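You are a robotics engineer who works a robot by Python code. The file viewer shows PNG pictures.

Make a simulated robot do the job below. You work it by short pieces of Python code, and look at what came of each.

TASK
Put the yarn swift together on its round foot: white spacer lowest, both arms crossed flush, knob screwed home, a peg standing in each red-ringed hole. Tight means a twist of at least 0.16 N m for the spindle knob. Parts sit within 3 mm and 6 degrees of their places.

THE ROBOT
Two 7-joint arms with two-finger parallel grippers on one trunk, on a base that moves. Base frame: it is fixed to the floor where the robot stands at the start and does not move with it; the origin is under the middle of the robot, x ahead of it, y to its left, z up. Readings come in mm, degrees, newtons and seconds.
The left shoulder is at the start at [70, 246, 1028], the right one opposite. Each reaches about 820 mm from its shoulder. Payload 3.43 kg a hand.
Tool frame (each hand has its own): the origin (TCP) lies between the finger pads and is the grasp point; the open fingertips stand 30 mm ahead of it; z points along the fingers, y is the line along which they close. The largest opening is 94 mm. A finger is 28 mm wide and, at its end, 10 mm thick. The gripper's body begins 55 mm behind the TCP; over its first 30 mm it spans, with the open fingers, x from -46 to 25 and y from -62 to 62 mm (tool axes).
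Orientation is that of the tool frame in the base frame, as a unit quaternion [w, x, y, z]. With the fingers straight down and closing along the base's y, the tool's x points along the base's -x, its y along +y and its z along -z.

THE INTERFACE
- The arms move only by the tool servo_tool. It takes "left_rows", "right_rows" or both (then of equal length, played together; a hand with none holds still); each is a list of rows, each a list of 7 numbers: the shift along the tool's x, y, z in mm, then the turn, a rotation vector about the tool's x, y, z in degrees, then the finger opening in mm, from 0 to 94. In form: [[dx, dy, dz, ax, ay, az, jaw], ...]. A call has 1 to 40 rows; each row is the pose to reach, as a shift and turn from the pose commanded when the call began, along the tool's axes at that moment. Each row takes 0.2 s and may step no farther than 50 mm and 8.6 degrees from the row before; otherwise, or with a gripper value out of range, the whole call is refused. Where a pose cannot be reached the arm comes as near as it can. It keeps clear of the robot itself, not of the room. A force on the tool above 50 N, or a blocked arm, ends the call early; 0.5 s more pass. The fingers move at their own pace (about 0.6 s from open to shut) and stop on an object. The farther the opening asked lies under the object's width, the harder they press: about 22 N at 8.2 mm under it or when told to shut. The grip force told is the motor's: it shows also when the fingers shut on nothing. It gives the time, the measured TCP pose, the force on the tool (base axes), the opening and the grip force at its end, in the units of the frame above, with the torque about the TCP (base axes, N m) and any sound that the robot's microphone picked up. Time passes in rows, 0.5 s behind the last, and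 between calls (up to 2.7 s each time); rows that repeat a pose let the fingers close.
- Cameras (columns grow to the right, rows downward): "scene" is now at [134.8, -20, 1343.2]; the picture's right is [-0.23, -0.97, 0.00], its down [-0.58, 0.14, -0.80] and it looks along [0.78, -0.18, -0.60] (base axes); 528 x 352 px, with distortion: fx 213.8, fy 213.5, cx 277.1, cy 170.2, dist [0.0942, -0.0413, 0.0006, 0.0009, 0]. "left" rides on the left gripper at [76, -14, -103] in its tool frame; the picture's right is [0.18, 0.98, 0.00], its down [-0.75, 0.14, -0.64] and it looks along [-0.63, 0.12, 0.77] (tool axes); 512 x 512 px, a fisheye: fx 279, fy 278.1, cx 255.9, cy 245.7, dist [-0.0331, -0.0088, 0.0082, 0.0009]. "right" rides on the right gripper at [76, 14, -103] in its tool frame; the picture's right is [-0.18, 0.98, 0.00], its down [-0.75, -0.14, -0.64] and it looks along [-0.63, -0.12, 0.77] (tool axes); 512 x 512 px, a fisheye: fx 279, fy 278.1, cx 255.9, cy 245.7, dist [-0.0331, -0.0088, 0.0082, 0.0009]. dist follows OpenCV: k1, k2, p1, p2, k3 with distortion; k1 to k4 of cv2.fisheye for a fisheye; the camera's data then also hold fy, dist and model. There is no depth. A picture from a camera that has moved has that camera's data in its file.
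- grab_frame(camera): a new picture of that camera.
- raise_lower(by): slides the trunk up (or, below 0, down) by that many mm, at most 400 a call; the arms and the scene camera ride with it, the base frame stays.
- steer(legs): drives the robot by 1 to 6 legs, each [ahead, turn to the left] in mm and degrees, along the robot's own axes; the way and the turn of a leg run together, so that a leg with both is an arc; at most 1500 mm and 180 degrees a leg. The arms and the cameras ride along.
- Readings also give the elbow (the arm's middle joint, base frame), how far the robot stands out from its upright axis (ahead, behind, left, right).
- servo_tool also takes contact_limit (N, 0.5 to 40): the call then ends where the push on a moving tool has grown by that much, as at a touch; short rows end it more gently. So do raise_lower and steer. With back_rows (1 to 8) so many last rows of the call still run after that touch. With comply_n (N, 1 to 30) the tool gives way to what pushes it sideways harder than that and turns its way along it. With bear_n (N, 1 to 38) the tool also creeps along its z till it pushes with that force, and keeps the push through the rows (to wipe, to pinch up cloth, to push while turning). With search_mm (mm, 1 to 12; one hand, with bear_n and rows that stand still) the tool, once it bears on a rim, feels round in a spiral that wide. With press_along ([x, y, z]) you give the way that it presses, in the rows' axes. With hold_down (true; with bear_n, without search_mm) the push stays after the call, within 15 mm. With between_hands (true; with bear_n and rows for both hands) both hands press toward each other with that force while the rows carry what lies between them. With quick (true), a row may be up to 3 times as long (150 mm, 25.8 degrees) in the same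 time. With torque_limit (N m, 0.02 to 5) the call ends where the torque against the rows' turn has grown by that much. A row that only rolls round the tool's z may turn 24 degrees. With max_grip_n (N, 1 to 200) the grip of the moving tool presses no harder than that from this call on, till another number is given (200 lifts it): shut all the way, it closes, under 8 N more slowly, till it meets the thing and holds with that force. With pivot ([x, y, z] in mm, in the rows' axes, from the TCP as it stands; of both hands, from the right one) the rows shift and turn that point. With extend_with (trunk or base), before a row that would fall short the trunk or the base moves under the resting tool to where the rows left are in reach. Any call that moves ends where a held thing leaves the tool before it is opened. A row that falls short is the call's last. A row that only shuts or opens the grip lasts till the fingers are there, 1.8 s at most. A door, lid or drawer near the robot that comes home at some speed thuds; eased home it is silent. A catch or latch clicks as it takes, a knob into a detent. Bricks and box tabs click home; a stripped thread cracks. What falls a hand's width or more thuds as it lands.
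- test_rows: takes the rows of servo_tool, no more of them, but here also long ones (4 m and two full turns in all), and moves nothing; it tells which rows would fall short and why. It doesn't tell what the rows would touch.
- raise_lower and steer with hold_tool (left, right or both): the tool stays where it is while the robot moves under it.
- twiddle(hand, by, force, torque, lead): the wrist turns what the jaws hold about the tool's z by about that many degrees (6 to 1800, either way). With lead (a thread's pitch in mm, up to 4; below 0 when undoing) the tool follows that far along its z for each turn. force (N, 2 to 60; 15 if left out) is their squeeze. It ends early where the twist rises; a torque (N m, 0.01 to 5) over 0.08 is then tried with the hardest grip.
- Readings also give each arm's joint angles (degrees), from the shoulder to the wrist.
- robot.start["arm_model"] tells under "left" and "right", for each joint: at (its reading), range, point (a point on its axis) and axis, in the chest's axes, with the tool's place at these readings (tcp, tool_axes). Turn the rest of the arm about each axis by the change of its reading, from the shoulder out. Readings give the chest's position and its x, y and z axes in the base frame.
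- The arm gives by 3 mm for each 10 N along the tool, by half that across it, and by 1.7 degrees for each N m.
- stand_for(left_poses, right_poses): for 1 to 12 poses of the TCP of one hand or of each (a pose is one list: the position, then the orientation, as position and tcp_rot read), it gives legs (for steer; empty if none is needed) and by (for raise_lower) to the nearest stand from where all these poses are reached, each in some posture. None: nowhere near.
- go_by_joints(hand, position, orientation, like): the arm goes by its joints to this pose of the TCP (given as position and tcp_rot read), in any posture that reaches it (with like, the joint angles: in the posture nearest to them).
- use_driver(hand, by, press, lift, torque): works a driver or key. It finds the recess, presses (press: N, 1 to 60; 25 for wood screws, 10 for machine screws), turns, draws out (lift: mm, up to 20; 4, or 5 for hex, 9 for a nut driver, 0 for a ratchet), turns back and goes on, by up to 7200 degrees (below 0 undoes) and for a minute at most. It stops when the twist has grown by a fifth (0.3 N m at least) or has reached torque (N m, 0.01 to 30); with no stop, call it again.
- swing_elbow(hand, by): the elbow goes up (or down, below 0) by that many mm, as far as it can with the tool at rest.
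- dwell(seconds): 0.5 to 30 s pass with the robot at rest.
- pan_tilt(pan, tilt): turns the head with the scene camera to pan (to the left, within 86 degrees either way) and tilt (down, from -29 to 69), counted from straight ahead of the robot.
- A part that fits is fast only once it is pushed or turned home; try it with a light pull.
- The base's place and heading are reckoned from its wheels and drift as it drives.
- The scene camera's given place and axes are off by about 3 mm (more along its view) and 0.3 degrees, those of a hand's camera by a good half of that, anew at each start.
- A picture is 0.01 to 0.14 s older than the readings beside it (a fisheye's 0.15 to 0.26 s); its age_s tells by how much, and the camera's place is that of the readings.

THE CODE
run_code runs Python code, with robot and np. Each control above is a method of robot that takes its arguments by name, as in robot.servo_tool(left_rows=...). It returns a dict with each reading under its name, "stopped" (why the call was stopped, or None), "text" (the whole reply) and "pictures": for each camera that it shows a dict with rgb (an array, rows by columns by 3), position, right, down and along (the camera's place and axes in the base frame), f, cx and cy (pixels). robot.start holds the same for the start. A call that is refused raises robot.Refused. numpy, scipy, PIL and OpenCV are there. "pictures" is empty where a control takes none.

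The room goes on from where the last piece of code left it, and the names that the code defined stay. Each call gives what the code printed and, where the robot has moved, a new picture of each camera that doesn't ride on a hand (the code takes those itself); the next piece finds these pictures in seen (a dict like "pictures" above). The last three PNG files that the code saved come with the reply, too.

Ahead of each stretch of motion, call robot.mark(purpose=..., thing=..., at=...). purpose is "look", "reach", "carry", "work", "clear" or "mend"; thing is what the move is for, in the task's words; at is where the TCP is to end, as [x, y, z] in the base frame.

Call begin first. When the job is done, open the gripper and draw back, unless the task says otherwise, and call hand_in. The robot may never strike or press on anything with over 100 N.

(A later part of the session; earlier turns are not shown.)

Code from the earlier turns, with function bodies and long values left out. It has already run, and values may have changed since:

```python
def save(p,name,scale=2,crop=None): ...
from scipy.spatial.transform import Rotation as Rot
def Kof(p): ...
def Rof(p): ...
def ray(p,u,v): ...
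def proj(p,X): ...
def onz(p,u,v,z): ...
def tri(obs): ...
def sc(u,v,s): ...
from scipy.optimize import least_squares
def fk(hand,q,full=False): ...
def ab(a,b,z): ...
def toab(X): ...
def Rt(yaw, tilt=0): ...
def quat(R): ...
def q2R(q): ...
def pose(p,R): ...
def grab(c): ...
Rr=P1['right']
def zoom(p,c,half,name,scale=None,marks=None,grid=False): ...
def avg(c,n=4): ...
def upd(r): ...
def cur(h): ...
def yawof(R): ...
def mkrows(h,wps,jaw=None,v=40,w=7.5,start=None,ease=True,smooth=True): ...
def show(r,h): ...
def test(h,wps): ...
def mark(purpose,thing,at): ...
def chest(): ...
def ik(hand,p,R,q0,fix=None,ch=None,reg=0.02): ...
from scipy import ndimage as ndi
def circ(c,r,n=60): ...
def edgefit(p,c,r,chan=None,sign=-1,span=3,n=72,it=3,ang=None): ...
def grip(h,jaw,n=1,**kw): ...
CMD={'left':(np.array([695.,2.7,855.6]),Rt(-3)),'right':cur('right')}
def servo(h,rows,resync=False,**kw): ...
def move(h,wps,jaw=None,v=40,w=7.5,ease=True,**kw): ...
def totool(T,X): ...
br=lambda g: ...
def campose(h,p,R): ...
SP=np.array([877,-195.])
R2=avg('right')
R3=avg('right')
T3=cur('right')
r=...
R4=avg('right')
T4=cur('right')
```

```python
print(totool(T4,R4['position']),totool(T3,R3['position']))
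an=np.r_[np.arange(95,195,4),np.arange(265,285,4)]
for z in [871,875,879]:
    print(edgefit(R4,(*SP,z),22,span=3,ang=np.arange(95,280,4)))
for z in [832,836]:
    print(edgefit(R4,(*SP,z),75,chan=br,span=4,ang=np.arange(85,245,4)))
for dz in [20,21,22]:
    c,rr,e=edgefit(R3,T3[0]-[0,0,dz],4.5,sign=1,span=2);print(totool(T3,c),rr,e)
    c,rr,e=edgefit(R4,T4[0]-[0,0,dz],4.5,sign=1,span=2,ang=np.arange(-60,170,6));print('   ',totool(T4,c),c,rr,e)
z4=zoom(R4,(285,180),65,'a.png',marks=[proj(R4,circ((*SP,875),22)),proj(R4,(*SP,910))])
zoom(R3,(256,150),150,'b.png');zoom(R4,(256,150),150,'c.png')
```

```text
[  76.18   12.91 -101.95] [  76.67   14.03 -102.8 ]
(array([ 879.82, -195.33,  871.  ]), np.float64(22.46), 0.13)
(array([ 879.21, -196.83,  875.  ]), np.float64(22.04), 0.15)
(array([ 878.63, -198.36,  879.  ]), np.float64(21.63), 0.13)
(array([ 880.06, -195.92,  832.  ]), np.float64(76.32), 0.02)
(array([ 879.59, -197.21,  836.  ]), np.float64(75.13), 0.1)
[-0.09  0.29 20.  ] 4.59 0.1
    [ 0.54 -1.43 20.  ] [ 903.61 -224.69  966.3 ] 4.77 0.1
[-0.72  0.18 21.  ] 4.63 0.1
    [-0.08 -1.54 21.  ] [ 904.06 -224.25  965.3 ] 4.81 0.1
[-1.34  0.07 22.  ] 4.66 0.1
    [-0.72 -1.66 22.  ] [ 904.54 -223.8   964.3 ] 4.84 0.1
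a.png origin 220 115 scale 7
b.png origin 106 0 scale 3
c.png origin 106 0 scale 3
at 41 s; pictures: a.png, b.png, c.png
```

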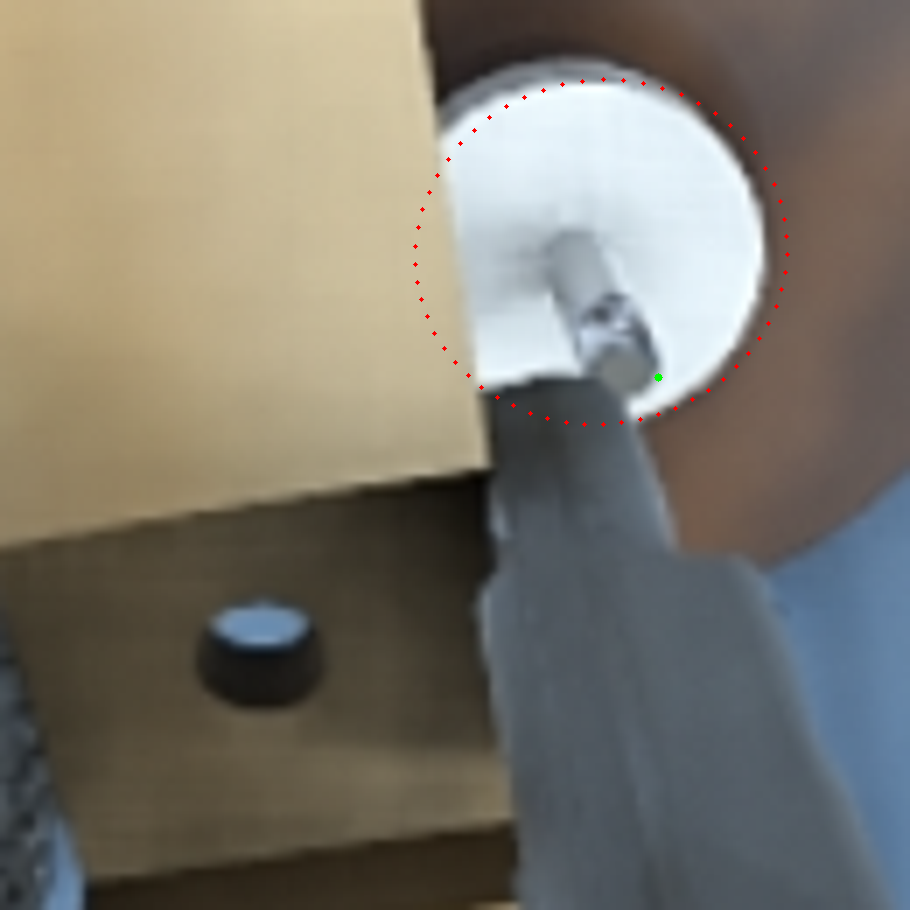

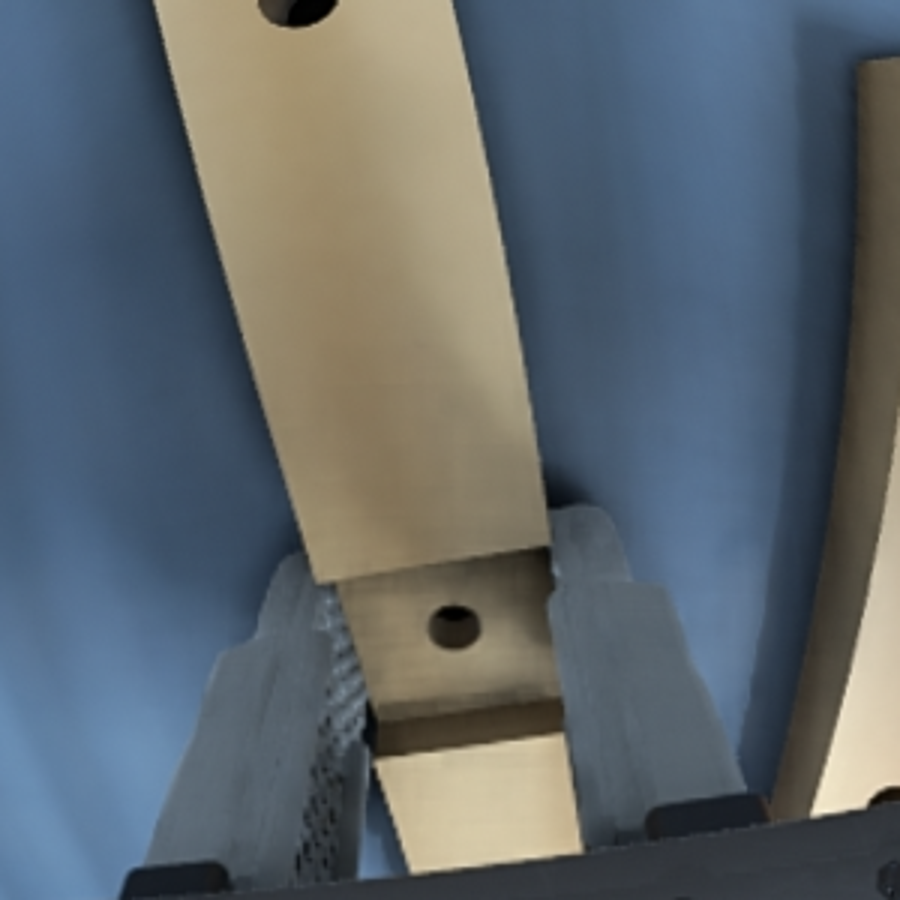

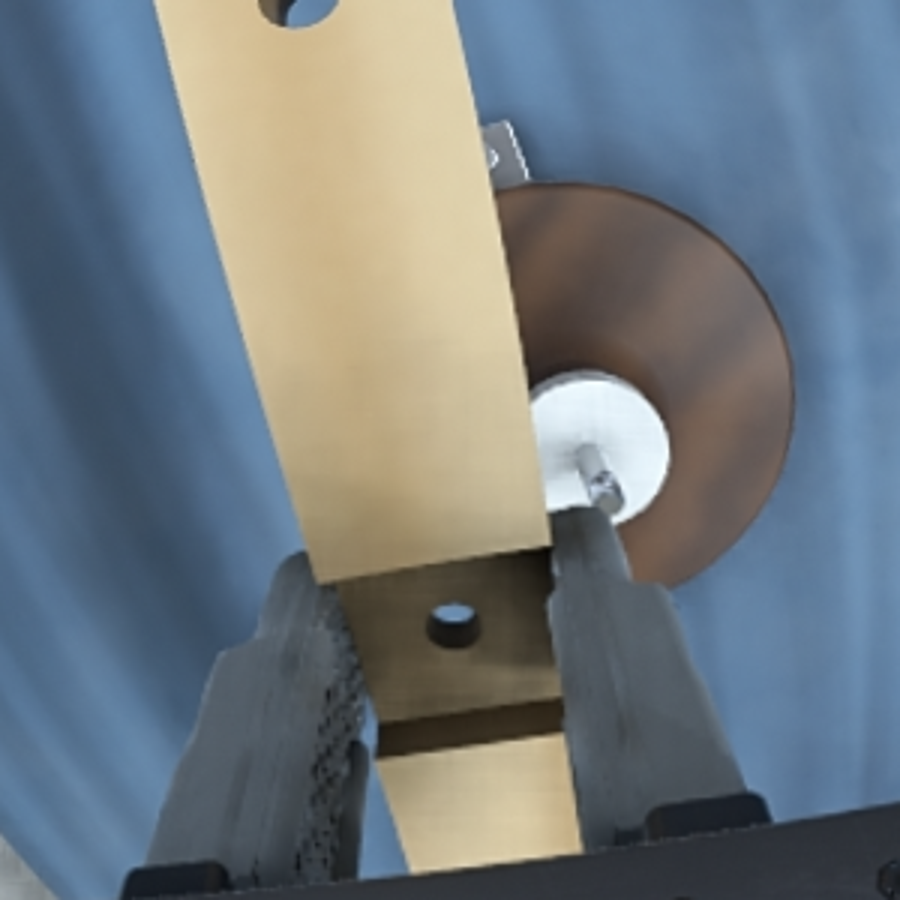

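```python
CO={'right':np.array([76.4,13.8,-102.7]),'left':np.array([76.4,-13.8,-102.7])}
def camtcp(h,p): return np.array(p['position'])-cur(h)[1]@CO[h]
print('cam-derived',camtcp('right',R4),T4[0])
tgt=(camtcp('right',R4)+T4[0])/2+[-24.9,26.9,0];print(tgt)
mark('carry','lower arm (notch up)',(tgt[0],tgt[1],906))
r=move('right',[((tgt[0]+1,tgt[1]-.3,966),Rt(54)),((tgt[0]+1,tgt[1]-.3,951),Rt(54))],v=14)
R5=avg('right');T5=cur('right');print('cam-derived',camtcp('right',R5))
for z in [832,836]:
    print(edgefit(R5,(*SP,z),75,chan=br,span=4,ang=np.r_[np.arange(100,225,4),np.arange(290,340,3)]))
print(edgefit(R5,np.r_[T5[0][:2],R5['position'][2]-123.4],4.5,sign=1,span=2,ang=np.arange(-60,170,6)))
save(R5,'right.png',2)
```

```text
cam-derived [ 903.65 -223.75  985.55] [ 902.8 -223.4  986.3]
[ 878.33 -196.67  985.93]
right t 43.1 p [ 879.5 -196.   950.5] yaw 54.4 z [ -0.2  -0.1 -57.3] F [-1.3, -0.4, -1.5] M [0.01, 0.01, 0.0] open 35.6 grip 22.6 q [92.8, 22.6, 104.8, 79.1, -40.2, -134.9, 43.4] elbow [639.3, -414.8, 1049.3] stopped None
  >> right joints allow a turn about the tool's z of: [190.0, -230.0]
  meas-cmd [ 0.17  0.97 -0.5 ]
cam-derived [ 877.87 -195.84  950.  ]
(array([ 878.4 , -195.19,  832.  ]), np.float64(76.31), 0.01)
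(array([ 877.4 , -196.19,  836.  ]), np.float64(74.93), 0.01)
(array([ 878.15, -196.11,  929.6 ]), np.float64(4.77), 0.19)
at 43 s; pictures: scene, right.png
```

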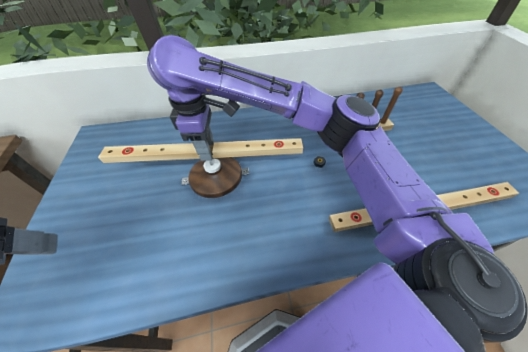

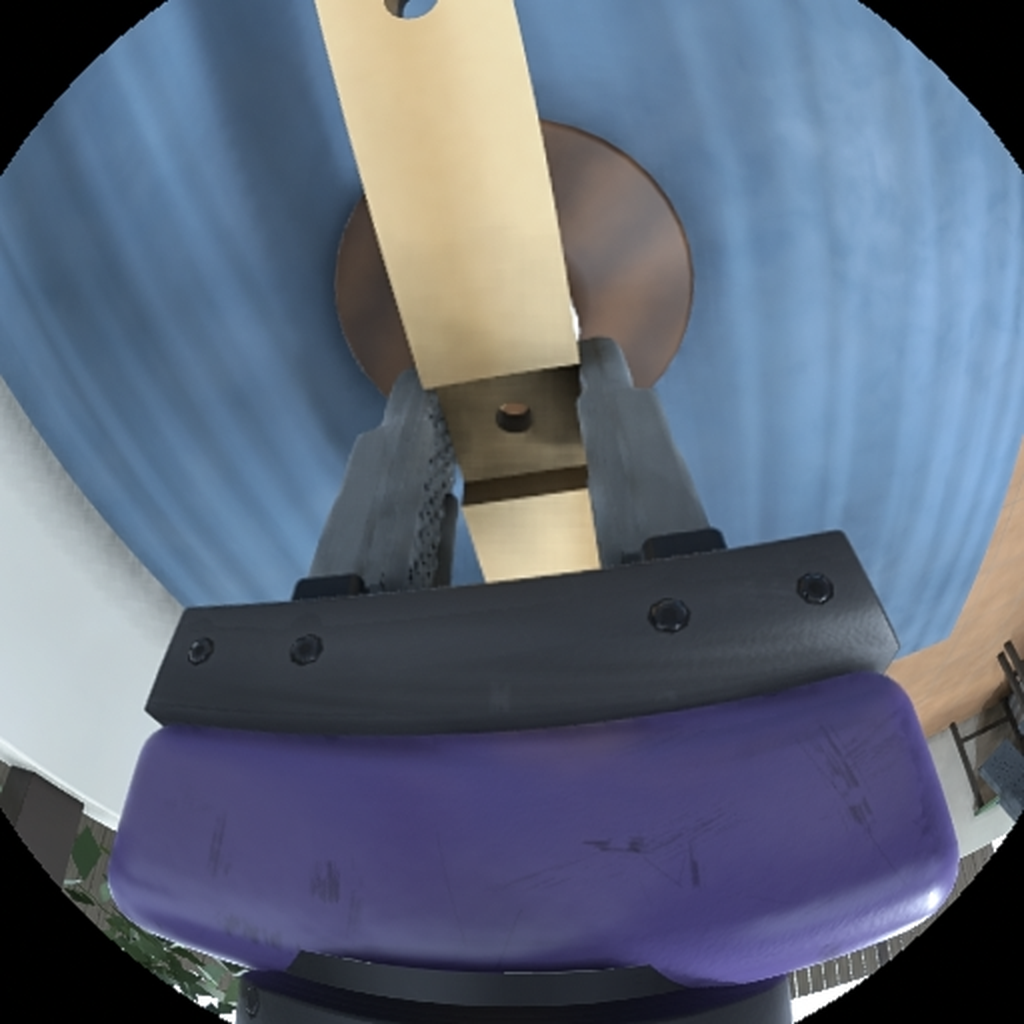

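```python
p0=CMD['right'][0]+[-.7,0,0]
mark('carry','lower arm (notch up)',(p0[0],p0[1],906))
r=move('right',[((p0[0],p0[1],946),Rt(54)),((p0[0],p0[1],902),Rt(54))],v=4,ease=False,contact_limit=6)
R6=avg('right');T6=cur('right');zoom(R6,(256,200),110,'a.png');print(p0)
```

```text
right t 46.5 p [ 879.2 -195.5  906. ] yaw 54.4 z [ -0.1  -0.1 -57.3] F [-0.9, -0.2, -0.9] M [-0.02, 0.0, -0.02] open 35.6 grip 21.7 q [87.4, 23.5, 105.0, 81.6, -47.4, -130.2, 40.6] elbow [638.1, -416.8, 1021.8] stopped stopped in row 13 (right hand): the force on the tool changed by as much as was asked; the commanded pose now lies on the row's line, as far along as the tool got
  >> right joints allow a turn about the tool's z of: [200.0, -230.0]
  >> stopped in row 13 (right hand): the force on the tool changed by as much as was asked; the commanded pose now lies on the row's line, as far along as the tool got
  meas-cmd [0. 0. 0.]
a.png origin 146 90 scale 4
[ 878.63 -196.97  951.  ]
at 47 s; pictures: scene, a.png
```

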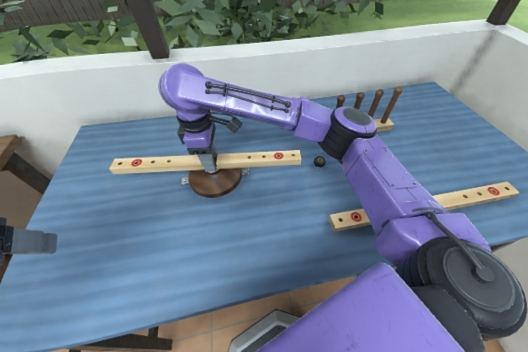

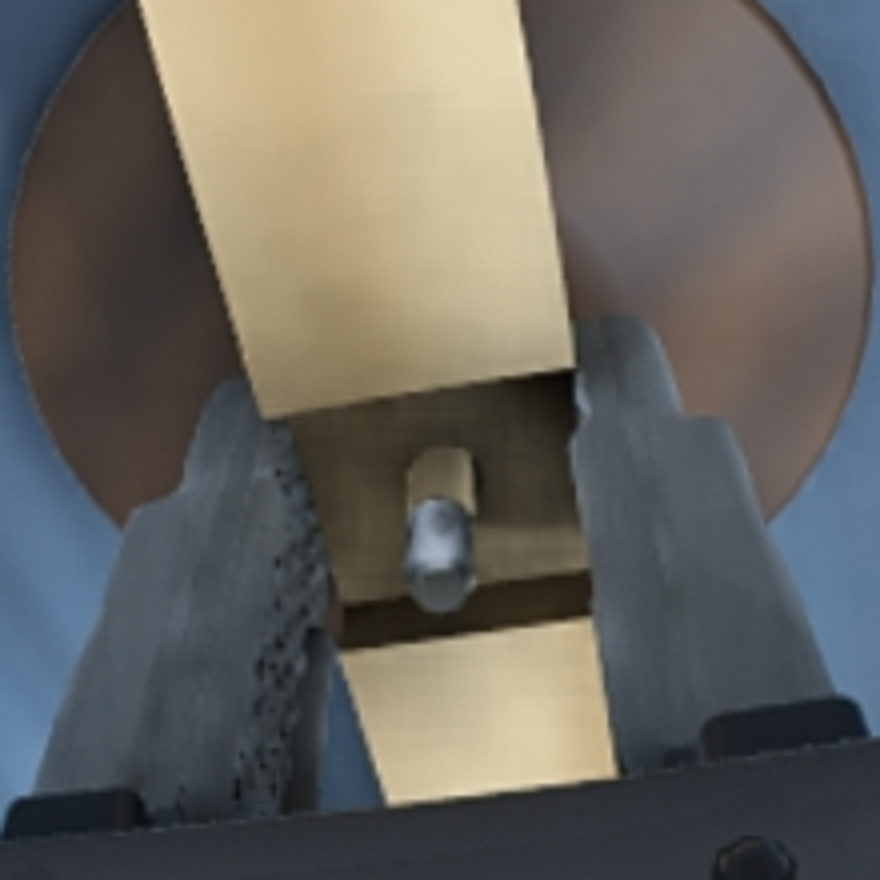

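```python
CMD['right']=(np.array([878.6,-197,906.3]),Rt(54))
def dirv(a): return np.array([np.cos(np.radians(a)),np.sin(np.radians(a)),0])
A1c=np.array([446.4,-560.5,0]);G=A1c+37*dirv(62.8)
rt=[((878.6,-197,965),Rt(54)),((640,-400,950),Rt(59)),((G[0],G[1],905),Rt(62.8))]
print(robot.test_rows(right_rows=mkrows('right',rt+[((G[0],G[1],853),Rt(62.8))],jaw=56,start=CMD['right']))['text'])
mark('clear','lower arm (notch up)',(878.6,-197,965))
r=servo('right',[[0,0,0,0,0,0,42],[0,0,0,0,0,0,56]])
R7=avg('right');zoom(R7,(256,200),110,'a.png')
```

```text
every row is in reach
right t 47.5 p [ 878.1 -195.9  906.6] yaw 54.4 z [ -0.2  -0.1 -57.3] F [0.5, -0.5, 0.4] M [-0.01, -0.03, -0.01] open 55.8 grip 0.0 q [87.4, 23.7, 104.9, 81.7, -47.4, -130.1, 40.6] elbow [637.7, -418.6, 1020.3] stopped None
  >> right joints allow a turn about the tool's z of: [200.0, -230.0]
  meas-cmd [-0.5  1.1  0.3]
a.png origin 146 90 scale 4
at 48 s; pictures: scene, a.png
```

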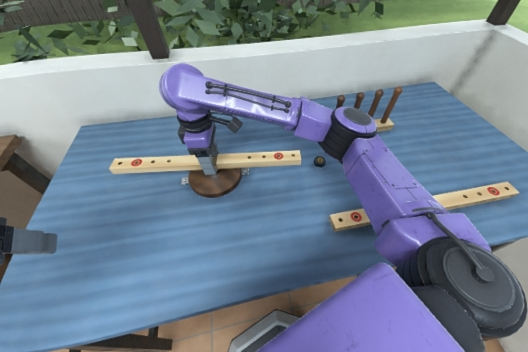

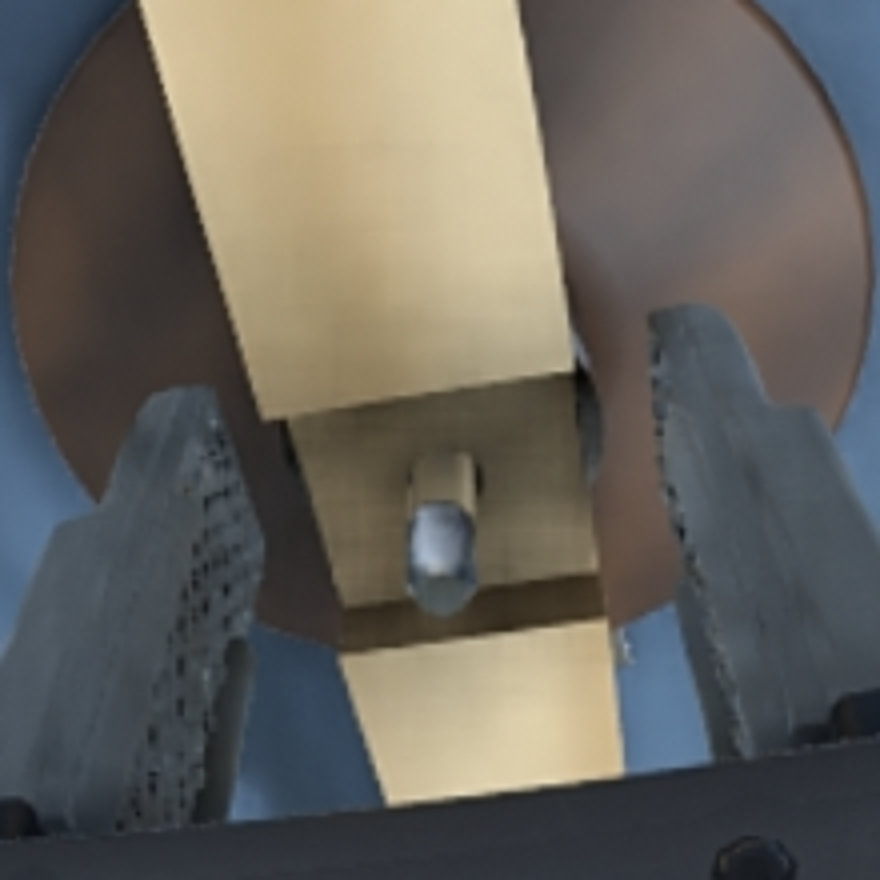

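```python
mark('reach','upper arm (notch down)',(G[0],G[1],853))
r=move('right',rt,v=34)
R8=avg('right');T8=cur('right');save(R8,'right.png',2)
```

```text
right t 51.8 p [ 463.7 -528.8  903.5] yaw 62.8 z [  0.2  -0.  -57.3] F [-1.4, -0.5, 0.0] M [0.01, -0.01, 0.02] open 55.8 grip 0.1 q [102.2, 139.0, 98.9, 141.1, -30.4, -137.3, -17.6] elbow [153.5, -459.2, 987.0] stopped None
  >> right joints allow a turn about the tool's z of: [210.0, -170.0]
  meas-cmd [ 0.39 -1.21 -1.5 ]
at 52 s; pictures: scene, right.png
```

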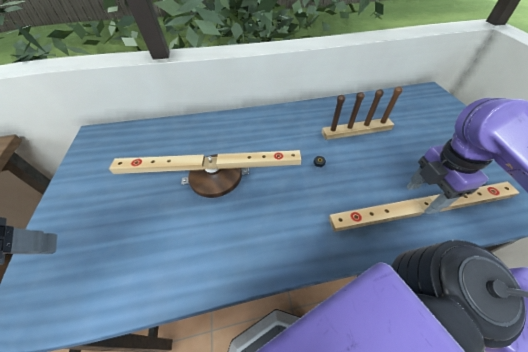

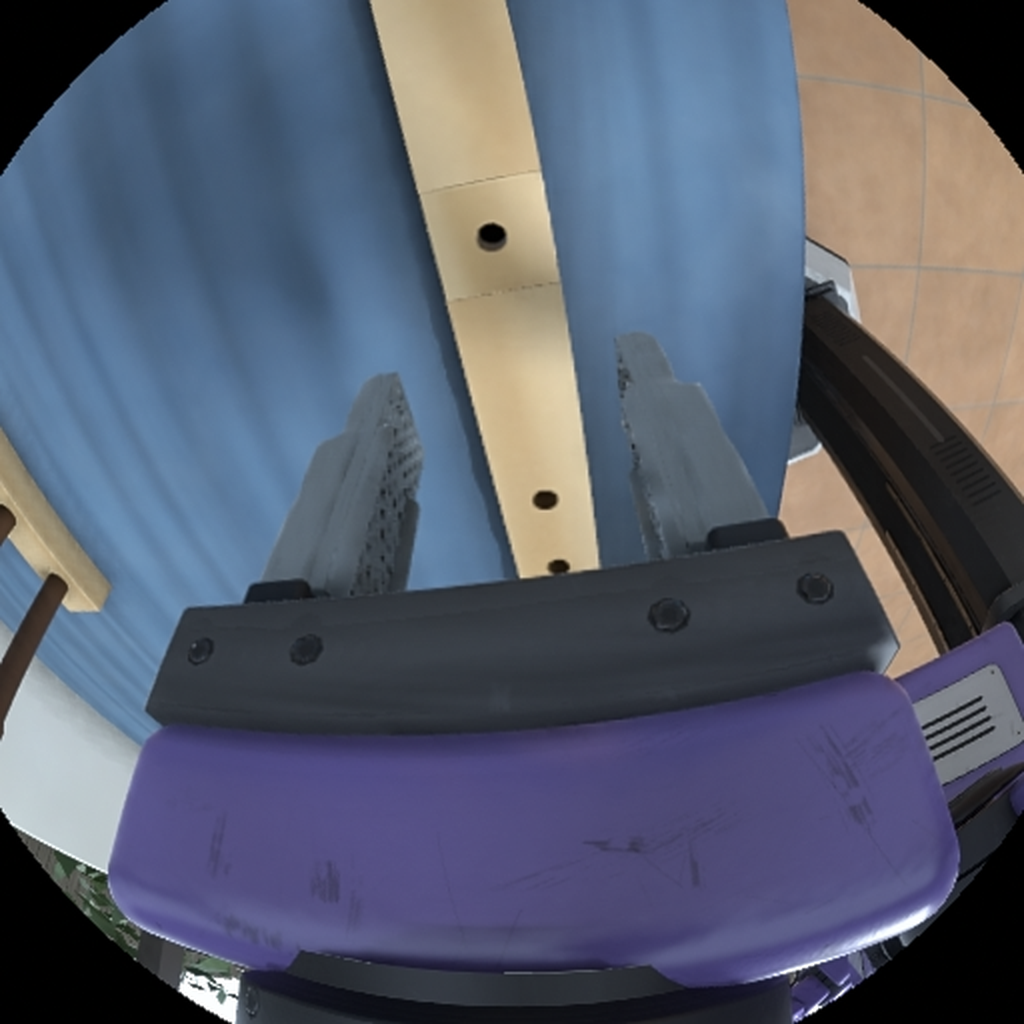

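```python
a=edgefit(R8,onz(R8,*sc(491,236,2),840),4.5,sign=1,span=2);b=edgefit(R8,onz(R8,*sc(545,499,2),840),5,sign=1,span=2)
d=b[0]-a[0];print(a,b,np.linalg.norm(d),np.degrees(np.arctan2(d[1],d[0])),camtcp('right',R8))
G=a[0]+37*dirv(62.8);print(G)
SP=np.array([878.3,-196.5]);E=np.r_[SP,0]+37*dirv(144.3)
LOOK=E+42*dirv(234.3)
carry=[((G[0],G[1],900),Rt(62.8)),((620,-400,960),Rt(64)),((740,-250,985),Rt(80)),((800,-205,990),Rt(112)),((LOOK[0],LOOK[1],985),Rt(144))]
print(E,LOOK)
PEG=np.array([(790,-597),(760,-652),(731,-706),(701,-761.)])
rows=mkrows('right',carry,jaw=56,v=30,w=6,start=(np.r_[G[:2],852],Rt(62.8)))
for row in rows:
    p=np.r_[G[:2],852]+Rt(62.8)@row[:3];R=Rt(62.8)@Rot.from_rotvec(row[3:6],degrees=True).as_matrix()
    pts=p+np.outer(np.linspace(-210,285,50),R[:,0])
    print(p.round(),round(yawof(R)),'peg',np.min(np.linalg.norm(pts[:,None,:2]-PEG,axis=2)).round(),'lower',np.min(np.linalg.norm(pts[:,None,:2]-(SP+np.outer(np.linspace(-250,250,30),dirv(54)[:2])),axis=2)).round(),'shoulder',np.min(np.linalg.norm(pts-[379,-284,1048],axis=1)).round())
test('right',[((G[0],G[1],852),Rt(62.8))]+carry+[((E[0],E[1],950),Rt(144)),((E[0],E[1],905),Rt(144))]);
```

```text
(array([ 445.83, -561.36,  840.  ]), np.float64(4.54), 0.1) (array([ 494.83, -466.74,  840.  ]), np.float64(4.97), 0.15) 106.56040630341286 62.62430810738654 [ 462.91 -528.05  904.99]
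[ 462.74 -528.46  840.  ]
[ 848.25 -174.91    0.  ] [ 823.74 -209.02    0.  ]
[ 463. -528.  867.] 63 peg 318.0 lower 182.0 shoulder 260.0
[ 468. -524.  892.] 63 peg 316.0 lower 178.0 shoulder 245.0
[ 483. -512.  907.] 63 peg 307.0 lower 170.0 shoulder 242.0
[ 504. -494.  916.] 63 peg 296.0 lower 159.0 shoulder 246.0
[ 527. -476.  924.] 63 peg 284.0 lower 148.0 shoulder 251.0
[ 549. -458.  933.] 63 peg 272.0 lower 137.0 shoulder 257.0
[ 571. -440.  941.] 64 peg 259.0 lower 125.0 shoulder 264.0
[ 593. -422.  950.] 64 peg 247.0 lower 114.0 shoulder 271.0
[ 614. -403.  957.] 64 peg 235.0 lower 103.0 shoulder 279.0
[ 634. -382.  963.] 66 peg 219.0 lower 96.0 shoulder 286.0
[ 653. -359.  967.] 68 peg 201.0 lower 88.0 shoulder 294.0
[ 671. -336.  971.] 71 peg 184.0 lower 78.0 shoulder 303.0
[ 689. -313.  974.] 73 peg 166.0 lower 65.0 shoulder 314.0
[ 708. -290.  978.] 76 peg 149.0 lower 50.0 shoulder 328.0
[ 726. -268.  982.] 78 peg 132.0 lower 32.0 shoulder 343.0
[ 742. -251.  985.] 82 peg 111.0 lower 13.0 shoulder 359.0
[ 754. -239.  986.] 87 peg 87.0 lower 4.0 shoulder 378.0
[ 765. -231.  987.] 93 peg 82.0 lower 1.0 shoulder 393.0
[ 776. -223.  988.] 99 peg 99.0 lower 1.0 shoulder 406.0
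[ 787. -214.  989.] 105 peg 130.0 lower 6.0 shoulder 417.0
[ 797. -208.  989.] 111 peg 166.0 lower 3.0 shoulder 421.0
[ 804. -206.  989.] 117 peg 199.0 lower 2.0 shoulder 418.0
[ 808. -206.  988.] 123 peg 231.0 lower 8.0 shoulder 406.0
[ 813. -207.  987.] 129 peg 264.0 lower 4.0 shoulder 390.0
[ 817. -208.  986.] 135 peg 295.0 lower 9.0 shoulder 371.0
[ 822. -209.  985.] 141 peg 322.0 lower 4.0 shoulder 353.0
[ 824. -209.  985.] 144 peg 334.0 lower 4.0 shoulder 345.0
every row is in reach
at 52 s; pictures: scene
```

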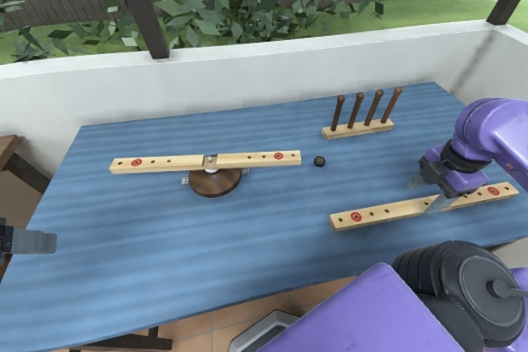

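```python
mark('reach','upper arm (notch down)',(G[0],G[1],853))
r=move('right',[((G[0],G[1],853),Rt(62.7))],v=16)
r=grip('right',0)
R9=avg('right');T9=cur('right')
mark('carry','upper arm (notch down)',(E[0],E[1],907))
if 30<r['right_opening']<38:
    r=move('right',[((G[0],G[1],900),Rt(62.7))],v=18)
R10=avg('right');T10=cur('right');zoom(R9,(256,150),150,'b.png');zoom(R10,(256,150),150,'c.png')
```

```text
right t 53.3 p [ 462.3 -526.5  851.4] yaw 62.8 z [  0.1  -0.1 -57.3] F [-0.5, 0.7, -0.6] M [0.0, 0.01, 0.0] open 55.8 grip 0.0 q [110.5, 143.3, 83.6, 143.1, -44.4, -135.6, -21.5] elbow [150.9, -445.3, 950.3] stopped None
  >> right joints allow a turn about the tool's z of: [220.0, -170.0]
  meas-cmd [-0.44  1.96 -1.6 ]
right t 53.8 p [ 462.4 -526.6  851.3] yaw 62.9 z [  0.2  -0.1 -57.3] F [-0.2, -0.3, -0.5] M [-0.05, 0.01, 0.03] open 35.8 grip 21.5 q [110.6, 143.3, 83.5, 143.1, -44.5, -135.5, -21.6] elbow [150.9, -445.3, 950.3] stopped None
  >> right joints allow a turn about the tool's z of: [220.0, -170.0]
  meas-cmd [-0.34  1.86 -1.7 ]
right t 55.2 p [ 463.6 -527.3  898. ] yaw 62.9 z [  0.3   0.2 -57.3] F [-0.6, 0.3, -2.8] M [0.03, 0.0, 0.04] open 35.8 grip 21.6 q [103.1, 139.7, 97.2, 141.5, -31.9, -137.1, -18.1] elbow [151.7, -459.3, 983.6] stopped None
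  >> right joints allow a turn about the tool's z of: [210.0, -170.0]
  meas-cmd [ 0.86  1.16 -2.  ]
b.png origin 106 0 scale 3
c.png origin 106 0 scale 3
at 55 s; pictures: scene, b.png, c.png
```

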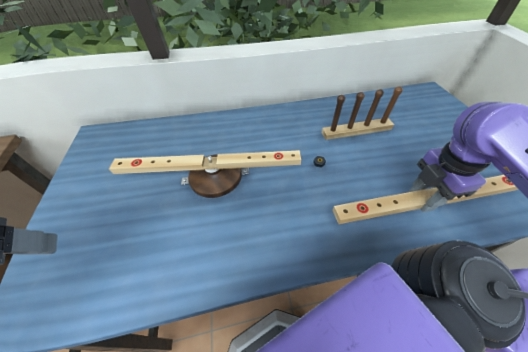

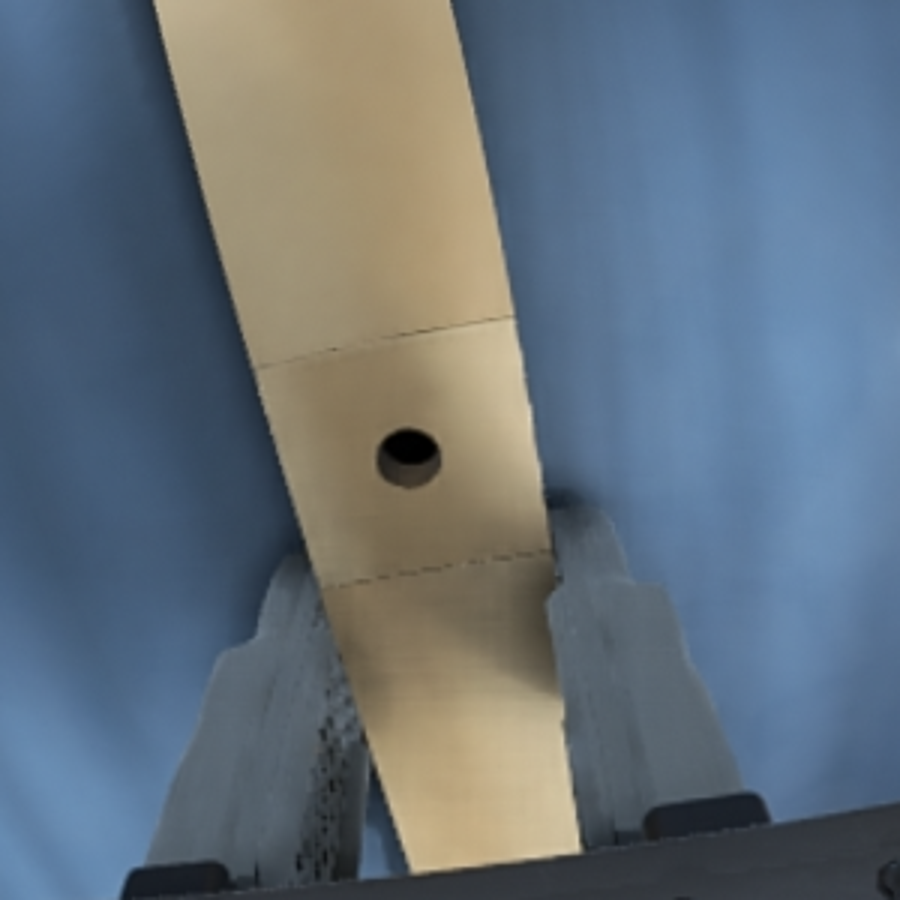

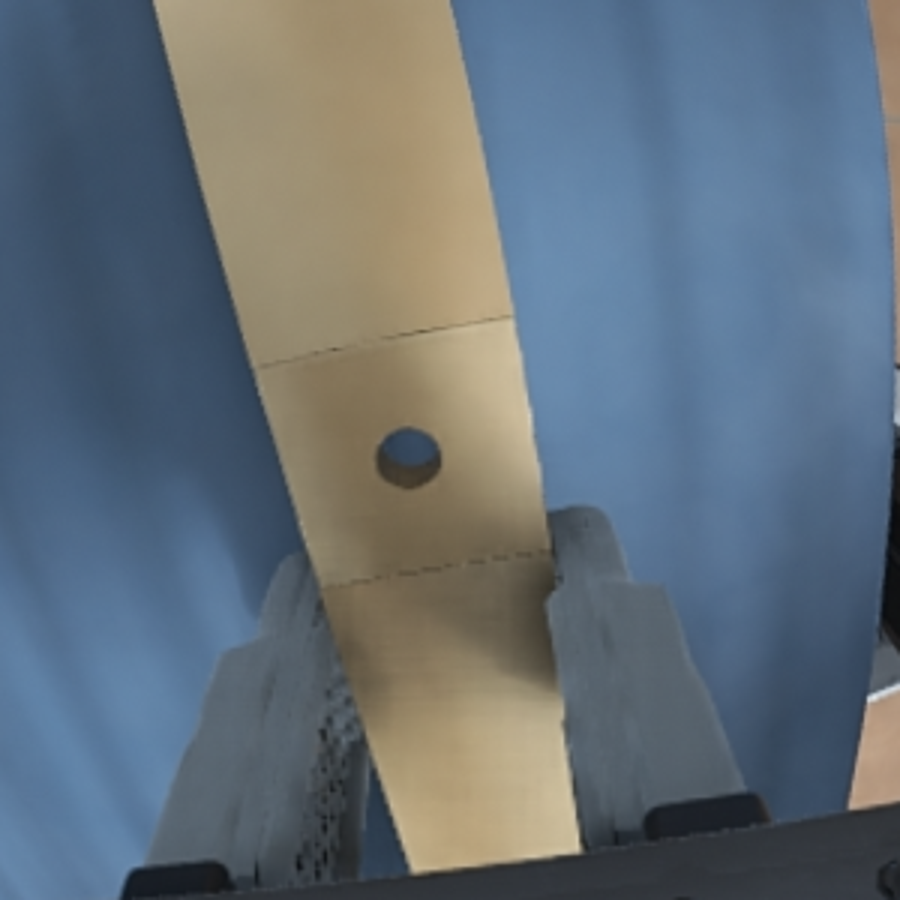

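```python
h9=edgefit(R9,onz(R9,106+408/3,458/3,840),4.5,sign=1,span=2);hole9=proj(R9,h9[0])[0]
print(h9,totool(T9,h9[0]),T9[1].T@(h9[0]-R9['position'])+CO['right'],camtcp('right',R9))
off=T9[1].T@(h9[0]-R9['position'])+CO['right']
E=np.r_[SP,0]-Rt(144.3)@[off[0],off[1],0];print(E)
mark('carry','upper arm (notch down)',(E[0],E[1],907))
r=move('right',[((620,-400,960),Rt(64)),((740,-250,980),Rt(80)),((805,-200,980),Rt(112)),((E[0],E[1],958),Rt(144))],v=30,w=6)
R11=avg('right');T11=cur('right');save(R11,'right.png',2);save(avg('left'),'left.png',2)
```

```text
(array([ 445.  , -559.48,  840.  ]), np.float64(4.66), 0.02) [37.19  0.58 11.31] [35.38  0.1  10.85] [ 461.28 -527.43  851.24]
[ 849.63 -175.78    0.  ]
right t 60.9 p [ 848.4 -173.   956.9] yaw 144.3 z [ -0.    0.4 -57.3] F [-0.2, 0.1, -1.6] M [0.03, 0.06, 0.03] open 35.8 grip 22.5 q [91.4, 22.6, 108.8, 85.9, -35.5, -140.6, -35.7] elbow [640.5, -415.3, 1036.6] stopped None
  >> right joints allow a turn about the tool's z of: [280.0, -150.0]
  meas-cmd [-1.23  2.78 -1.1 ]
at 61 s; pictures: scene, right.png, left.png
```

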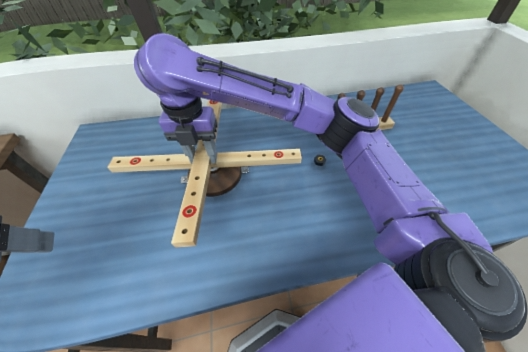

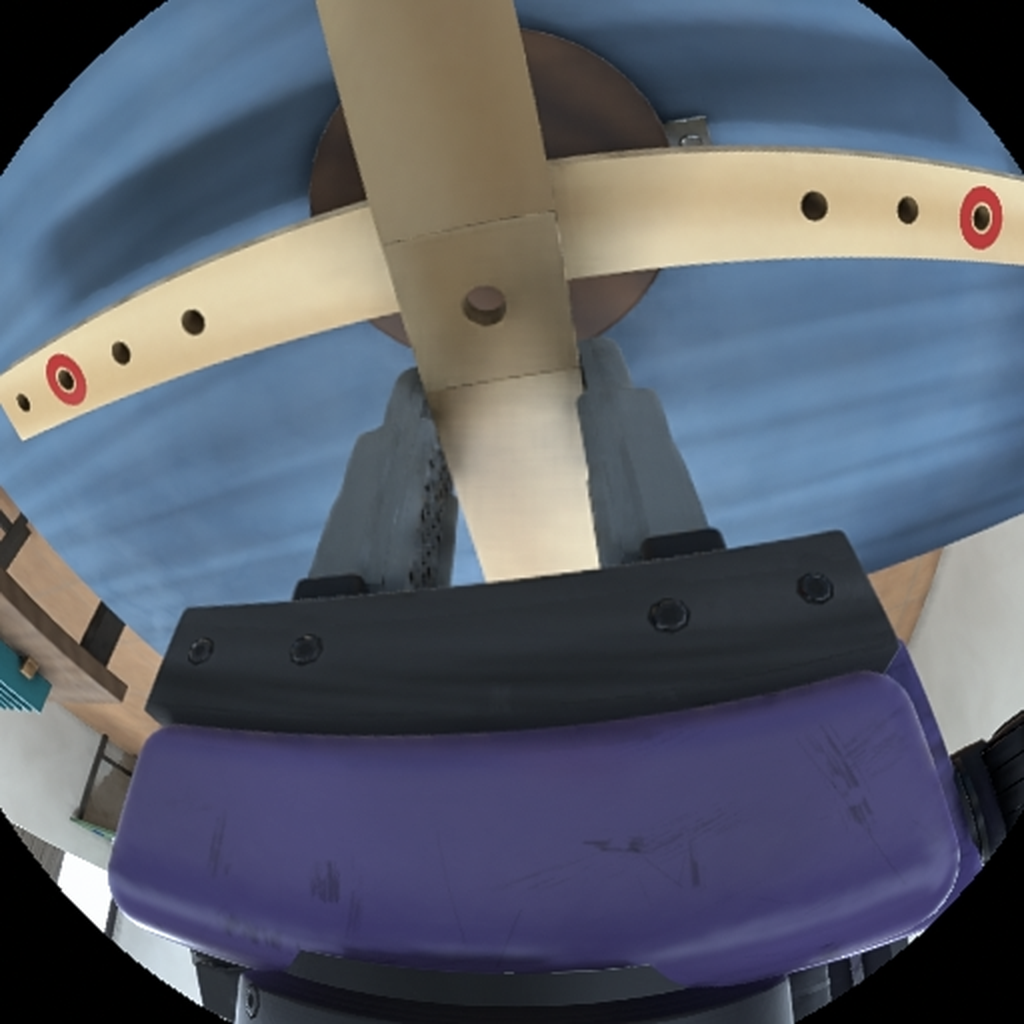

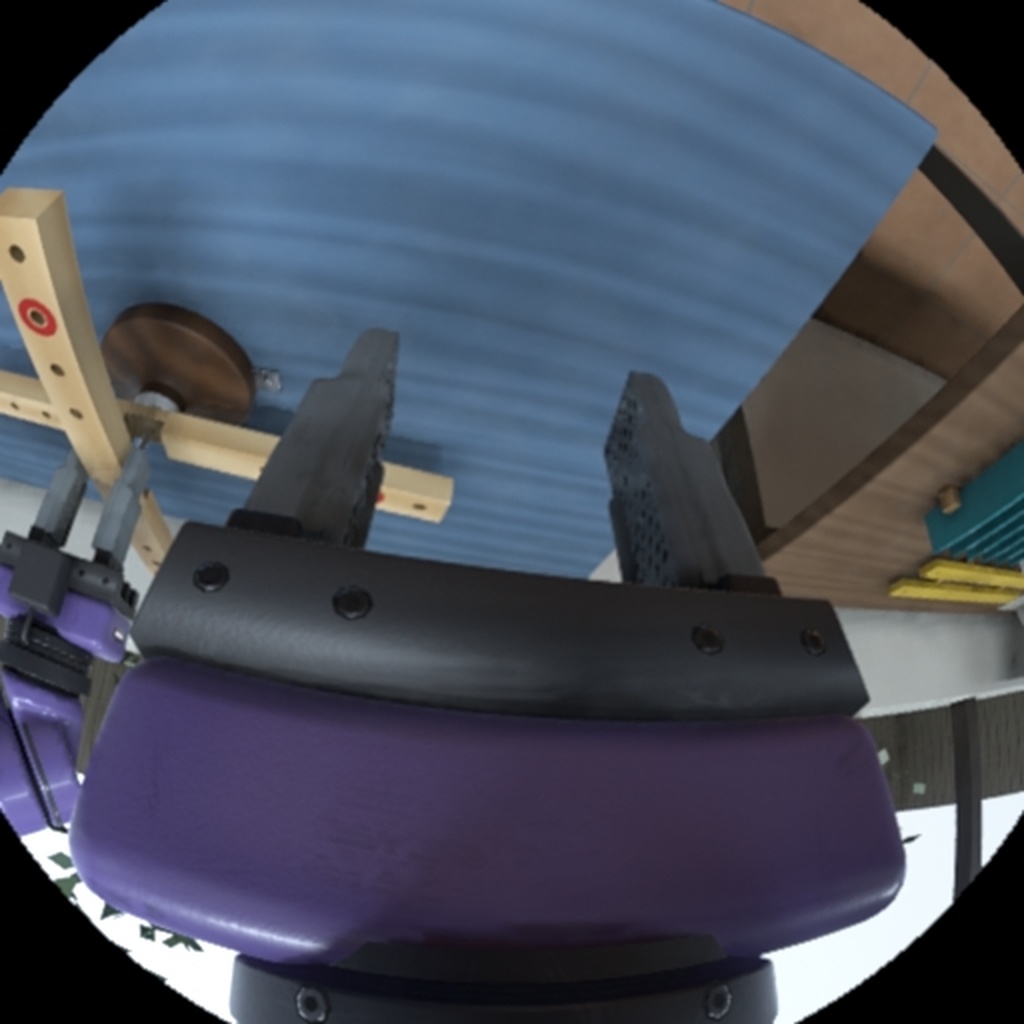

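```python
def fitarm(p,uvs,ss,z0=895,yaw0=54,c0=SP):
    px=[proj(p,edgefit(p,onz(p,*uv,z0),5,sign=1,span=1.5)[0])[0] for uv in uvs]
    def f(x): return (proj(p,[np.r_[x[0],x[1],x[2]+x[4]*s/57.3]+s*dirv(x[3]) for s in ss])-px).ravel()
    s=least_squares(f,[*c0,z0,yaw0,0]);return s.x,np.abs(s.fun).max()
uvs=[sc(u,v,2) for u,v in [(23,402),(66,379),(121,352),(193,322),(814,206),(907,210),(981,217)]]
fa=fitarm(R11,uvs,[225,185,145,105,-105,-145,-185]);print(fa)
print(edgefit(R11,(*SP,836),75,chan=br,span=4,ang=np.r_[np.arange(-100,-60,3),np.arange(10,36,3),np.arange(85,100,3),np.arange(175,205,3)]))
zt=R11['position'][2]-(R9['position'][2]-840)
hh=onz(R11,*hole9,zt);print('hole',hh,edgefit(R11,hh,4.5,sign=1,span=1.5),camtcp('right',R11))
def edgeline(p,c,yaw,lat,ts,sign,chan=br,span=3):
    g=chan(p['rgb'].astype(float));out=[];n=dirv(yaw+90)
    for t in ts:
        ls=np.linspace(lat-span,lat+span,61);X=c+t*dirv(yaw)+np.outer(ls,n);uv=proj(p,X)
        s=ndi.map_coordinates(g,[uv[:,1],uv[:,0]],order=1);d=ndi.gaussian_filter1d(s,3,order=1,mode='nearest')*sign;out.append(ls[np.argmax(d)])
    k=np.polyfit(ts,out,1);return yaw+np.degrees(k[0]),k[1],np.std(np.polyval(k,ts)-out)
h10=onz(R10,*hole9,R10['position'][2]-(R9['position'][2]-840))
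def camyaw(p): return np.degrees(np.arctan2(p['right'][1],p['right'][0]))
e1=edgeline(R10,h10,62.8,18,np.arange(-60,10,3.),-1);e2=edgeline(R10,h10,62.8,-18,np.arange(-60,10,3.),1);print(e1,e2)
print('held yaw now',(e1[0]+e2[0])/2+(camyaw(R11)-camyaw(R10))%360, T11[1][:,2]*57.3)
```

```text
(array([ 881.85, -197.33,  895.58,   54.81,   -0.06]), np.float64(0.085992051616131))
(array([ 882.15, -198.05,  836.  ]), np.float64(74.65), 0.1)
hole [ 877.29 -196.44  944.9 ] (array([ 877.27, -196.52,  944.9 ]), np.float64(4.73), 0.08) [ 848.45 -175.42  956.06]
(np.float64(62.87058175737119), np.float64(18.235579710144922), np.float64(0.03757038483200725)) (np.float64(63.0233705027394), np.float64(-18.371420289855074), np.float64(0.06200699274887044))
held yaw now 144.45987411208102 [ -0.     0.36 -57.3 ]
at 61 s; pictures: none, as the robot has not moved
```

```python
p0=CMD['right'][0]+[4.6,-1.0,0]
mark('carry','upper arm (notch down)',(p0[0],p0[1],907))
r=move('right',[((p0[0],p0[1],940),Rt(144.35))],v=7)
R12=avg('right');T12=cur('right')
def armfit2(p,c,yaw,ss,z=895.5):
    uvs=proj(p,[np.r_[c[:2],z]+s*dirv(yaw) for s in ss]);return fitarm(p,uvs,ss,z,yaw,c[:2])
fa=armfit2(R12,fa[0],54.8,[185,145,105,-105,-145]);print(fa)
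hh=onz(R12,*hole9,R12['position'][2]-(R9['position'][2]-840));print('hole',hh,fa[0][:2]-hh[:2],'yaw',(e1[0]+e2[0])/2+(camyaw(R12)-camyaw(R10))%360)
zoom(R12,(256,160),(250,110),'a.png')
```

```text
right t 62.1 p [ 853.5 -174.6  940.7] yaw 144.3 z [ -0.    0.3 -57.3] F [0.6, -0.4, -0.9] M [0.04, 0.05, 0.03] open 35.8 grip 21.6 q [88.9, 22.7, 109.2, 86.0, -39.0, -139.1, -37.5] elbow [640.3, -416.3, 1023.9] stopped None
  >> right joints allow a turn about the tool's z of: [280.0, -150.0]
  meas-cmd [-0.73  2.18  0.7 ]
(array([ 880.72, -197.26,  894.76,   54.36,   -0.13]), np.float64(0.08914877426909129))
hole [ 881.2  -197.33  927.9 ] [-0.48  0.08] yaw 144.32612071682172
a.png origin 6 50 scale 2
at 62 s; pictures: scene, a.png
```

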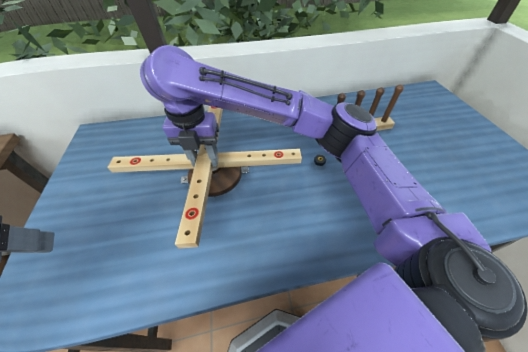

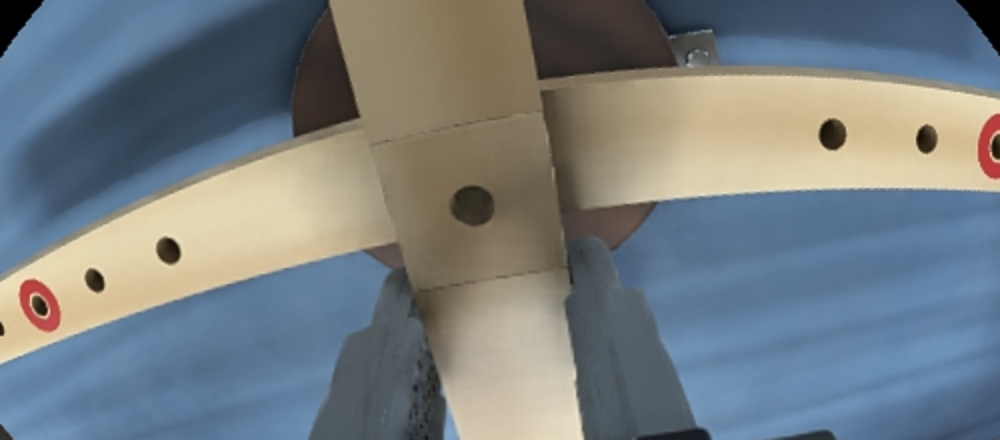

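```python
p0=CMD['right'][0]+[-.3,0,0]
r=move('right',[((p0[0],p0[1],903),Rt(144.35))],v=3,ease=False,contact_limit=5)
R13=avg('right');T13=cur('right')
fb=armfit2(R13,fa[0],54.4,[145,105,-105,-145]);print(fb)
hh=onz(R13,*hole9,R13['position'][2]-(R9['position'][2]-840));print('hole',hh,fb[0][:3]-hh,'yaw',(e1[0]+e2[0])/2+(camyaw(R13)-camyaw(R10))%360)
zoom(R13,(256,150),150,'a.png')
```

```text
right t 64.2 p [ 853.4 -175.7  925. ] yaw 144.3 z [ -0.1   0.1 -57.3] F [0.8, -0.2, -1.0] M [0.03, 0.03, 0.01] open 35.8 grip 22.3 q [87.3, 23.1, 109.0, 86.9, -41.4, -137.4, -38.7] elbow [636.8, -415.2, 1014.1] stopped stopped in row 8 (right hand): the force on the tool changed by as much as was asked; the commanded pose now lies on the row's line, as far along as the tool got
  >> right joints allow a turn about the tool's z of: [280.0, -150.0]
  >> stopped in row 8 (right hand): the force on the tool changed by as much as was asked; the commanded pose now lies on the row's line, as far along as the tool got
  meas-cmd [0. 0. 0.]
(array([ 879.48, -197.45,  897.19,   54.36,    0.05]), np.float64(0.06135183948910594))
hole [ 879.76 -198.14  914.9 ] [ -0.29   0.69 -17.71] yaw 144.36662351379175
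a.png origin 106 0 scale 3
at 64 s; pictures: scene, a.png
```

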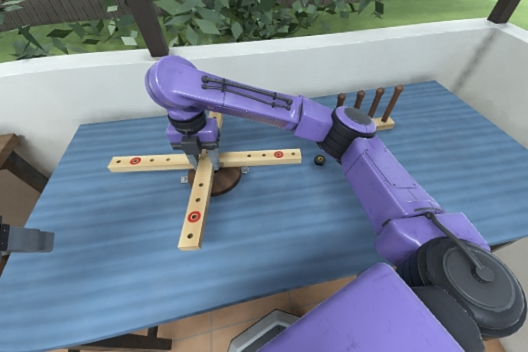

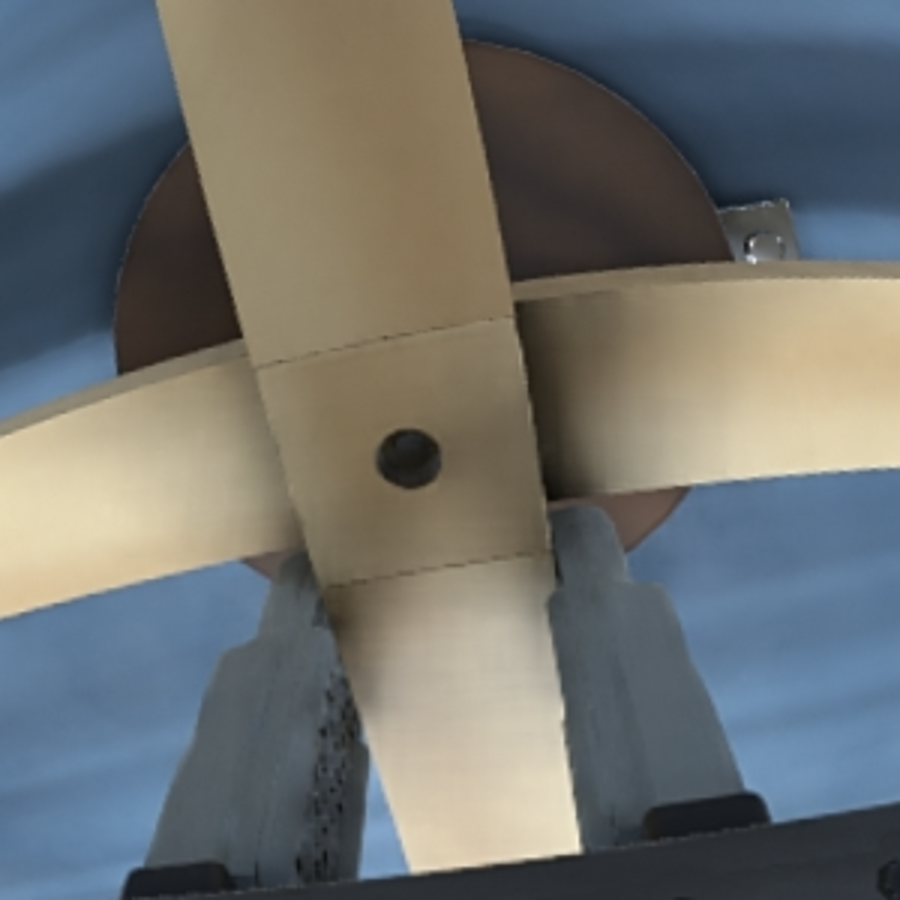

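```python
CMD['right']=(np.r_[p0[:2],925.5],Rt(144.35))
p0=p0+[-.2,.6,0]
r=move('right',[((p0[0],p0[1],924),Rt(144.35)),((p0[0],p0[1],903),Rt(144.35))],v=1.6,ease=False,contact_limit=8)
def chk():
    global R13,fb
    R13=avg('right')
    fb=armfit2(R13,fb[0],fb[0][3],[145,105,-105,-145]);print(fb)
    hh=onz(R13,*hole9,R13['position'][2]-(R9['position'][2]-840));print('hole',hh,fb[0][:3]-hh,'yaw',(e1[0]+e2[0])/2+(camyaw(R13)-camyaw(R10))%360)
    zoom(R13,(256,150),150,'a.png')
chk()
```

```text
right t 65.5 p [ 853.2 -175.5  924.7] yaw 144.1 z [  0.   -0.3 -57.3] F [0.7, 0.0, 0.8] M [-0.01, 0.03, 0.02] open 35.8 grip 22.0 q [87.5, 23.1, 108.6, 86.9, -41.6, -137.2, -38.7] elbow [640.6, -410.8, 1015.4] stopped stopped in row 4 (right hand): the force on the tool changed by as much as was asked; the commanded pose now lies on the row's line, as far along as the tool got
  >> right joints allow a turn about the tool's z of: [280.0, -150.0]
  >> stopped in row 4 (right hand): the force on the tool changed by as much as was asked; the commanded pose now lies on the row's line, as far along as the tool got
  meas-cmd [0. 0. 0.]
(array([ 880.01, -197.46,  896.79,   54.29,    0.07]), np.float64(0.037645886303579346))
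hole [ 880.27 -198.17  914.7 ] [ -0.26   0.72 -17.91] yaw 144.27751920311925
a.png origin 106 0 scale 3
at 65 s; pictures: scene, a.png
```

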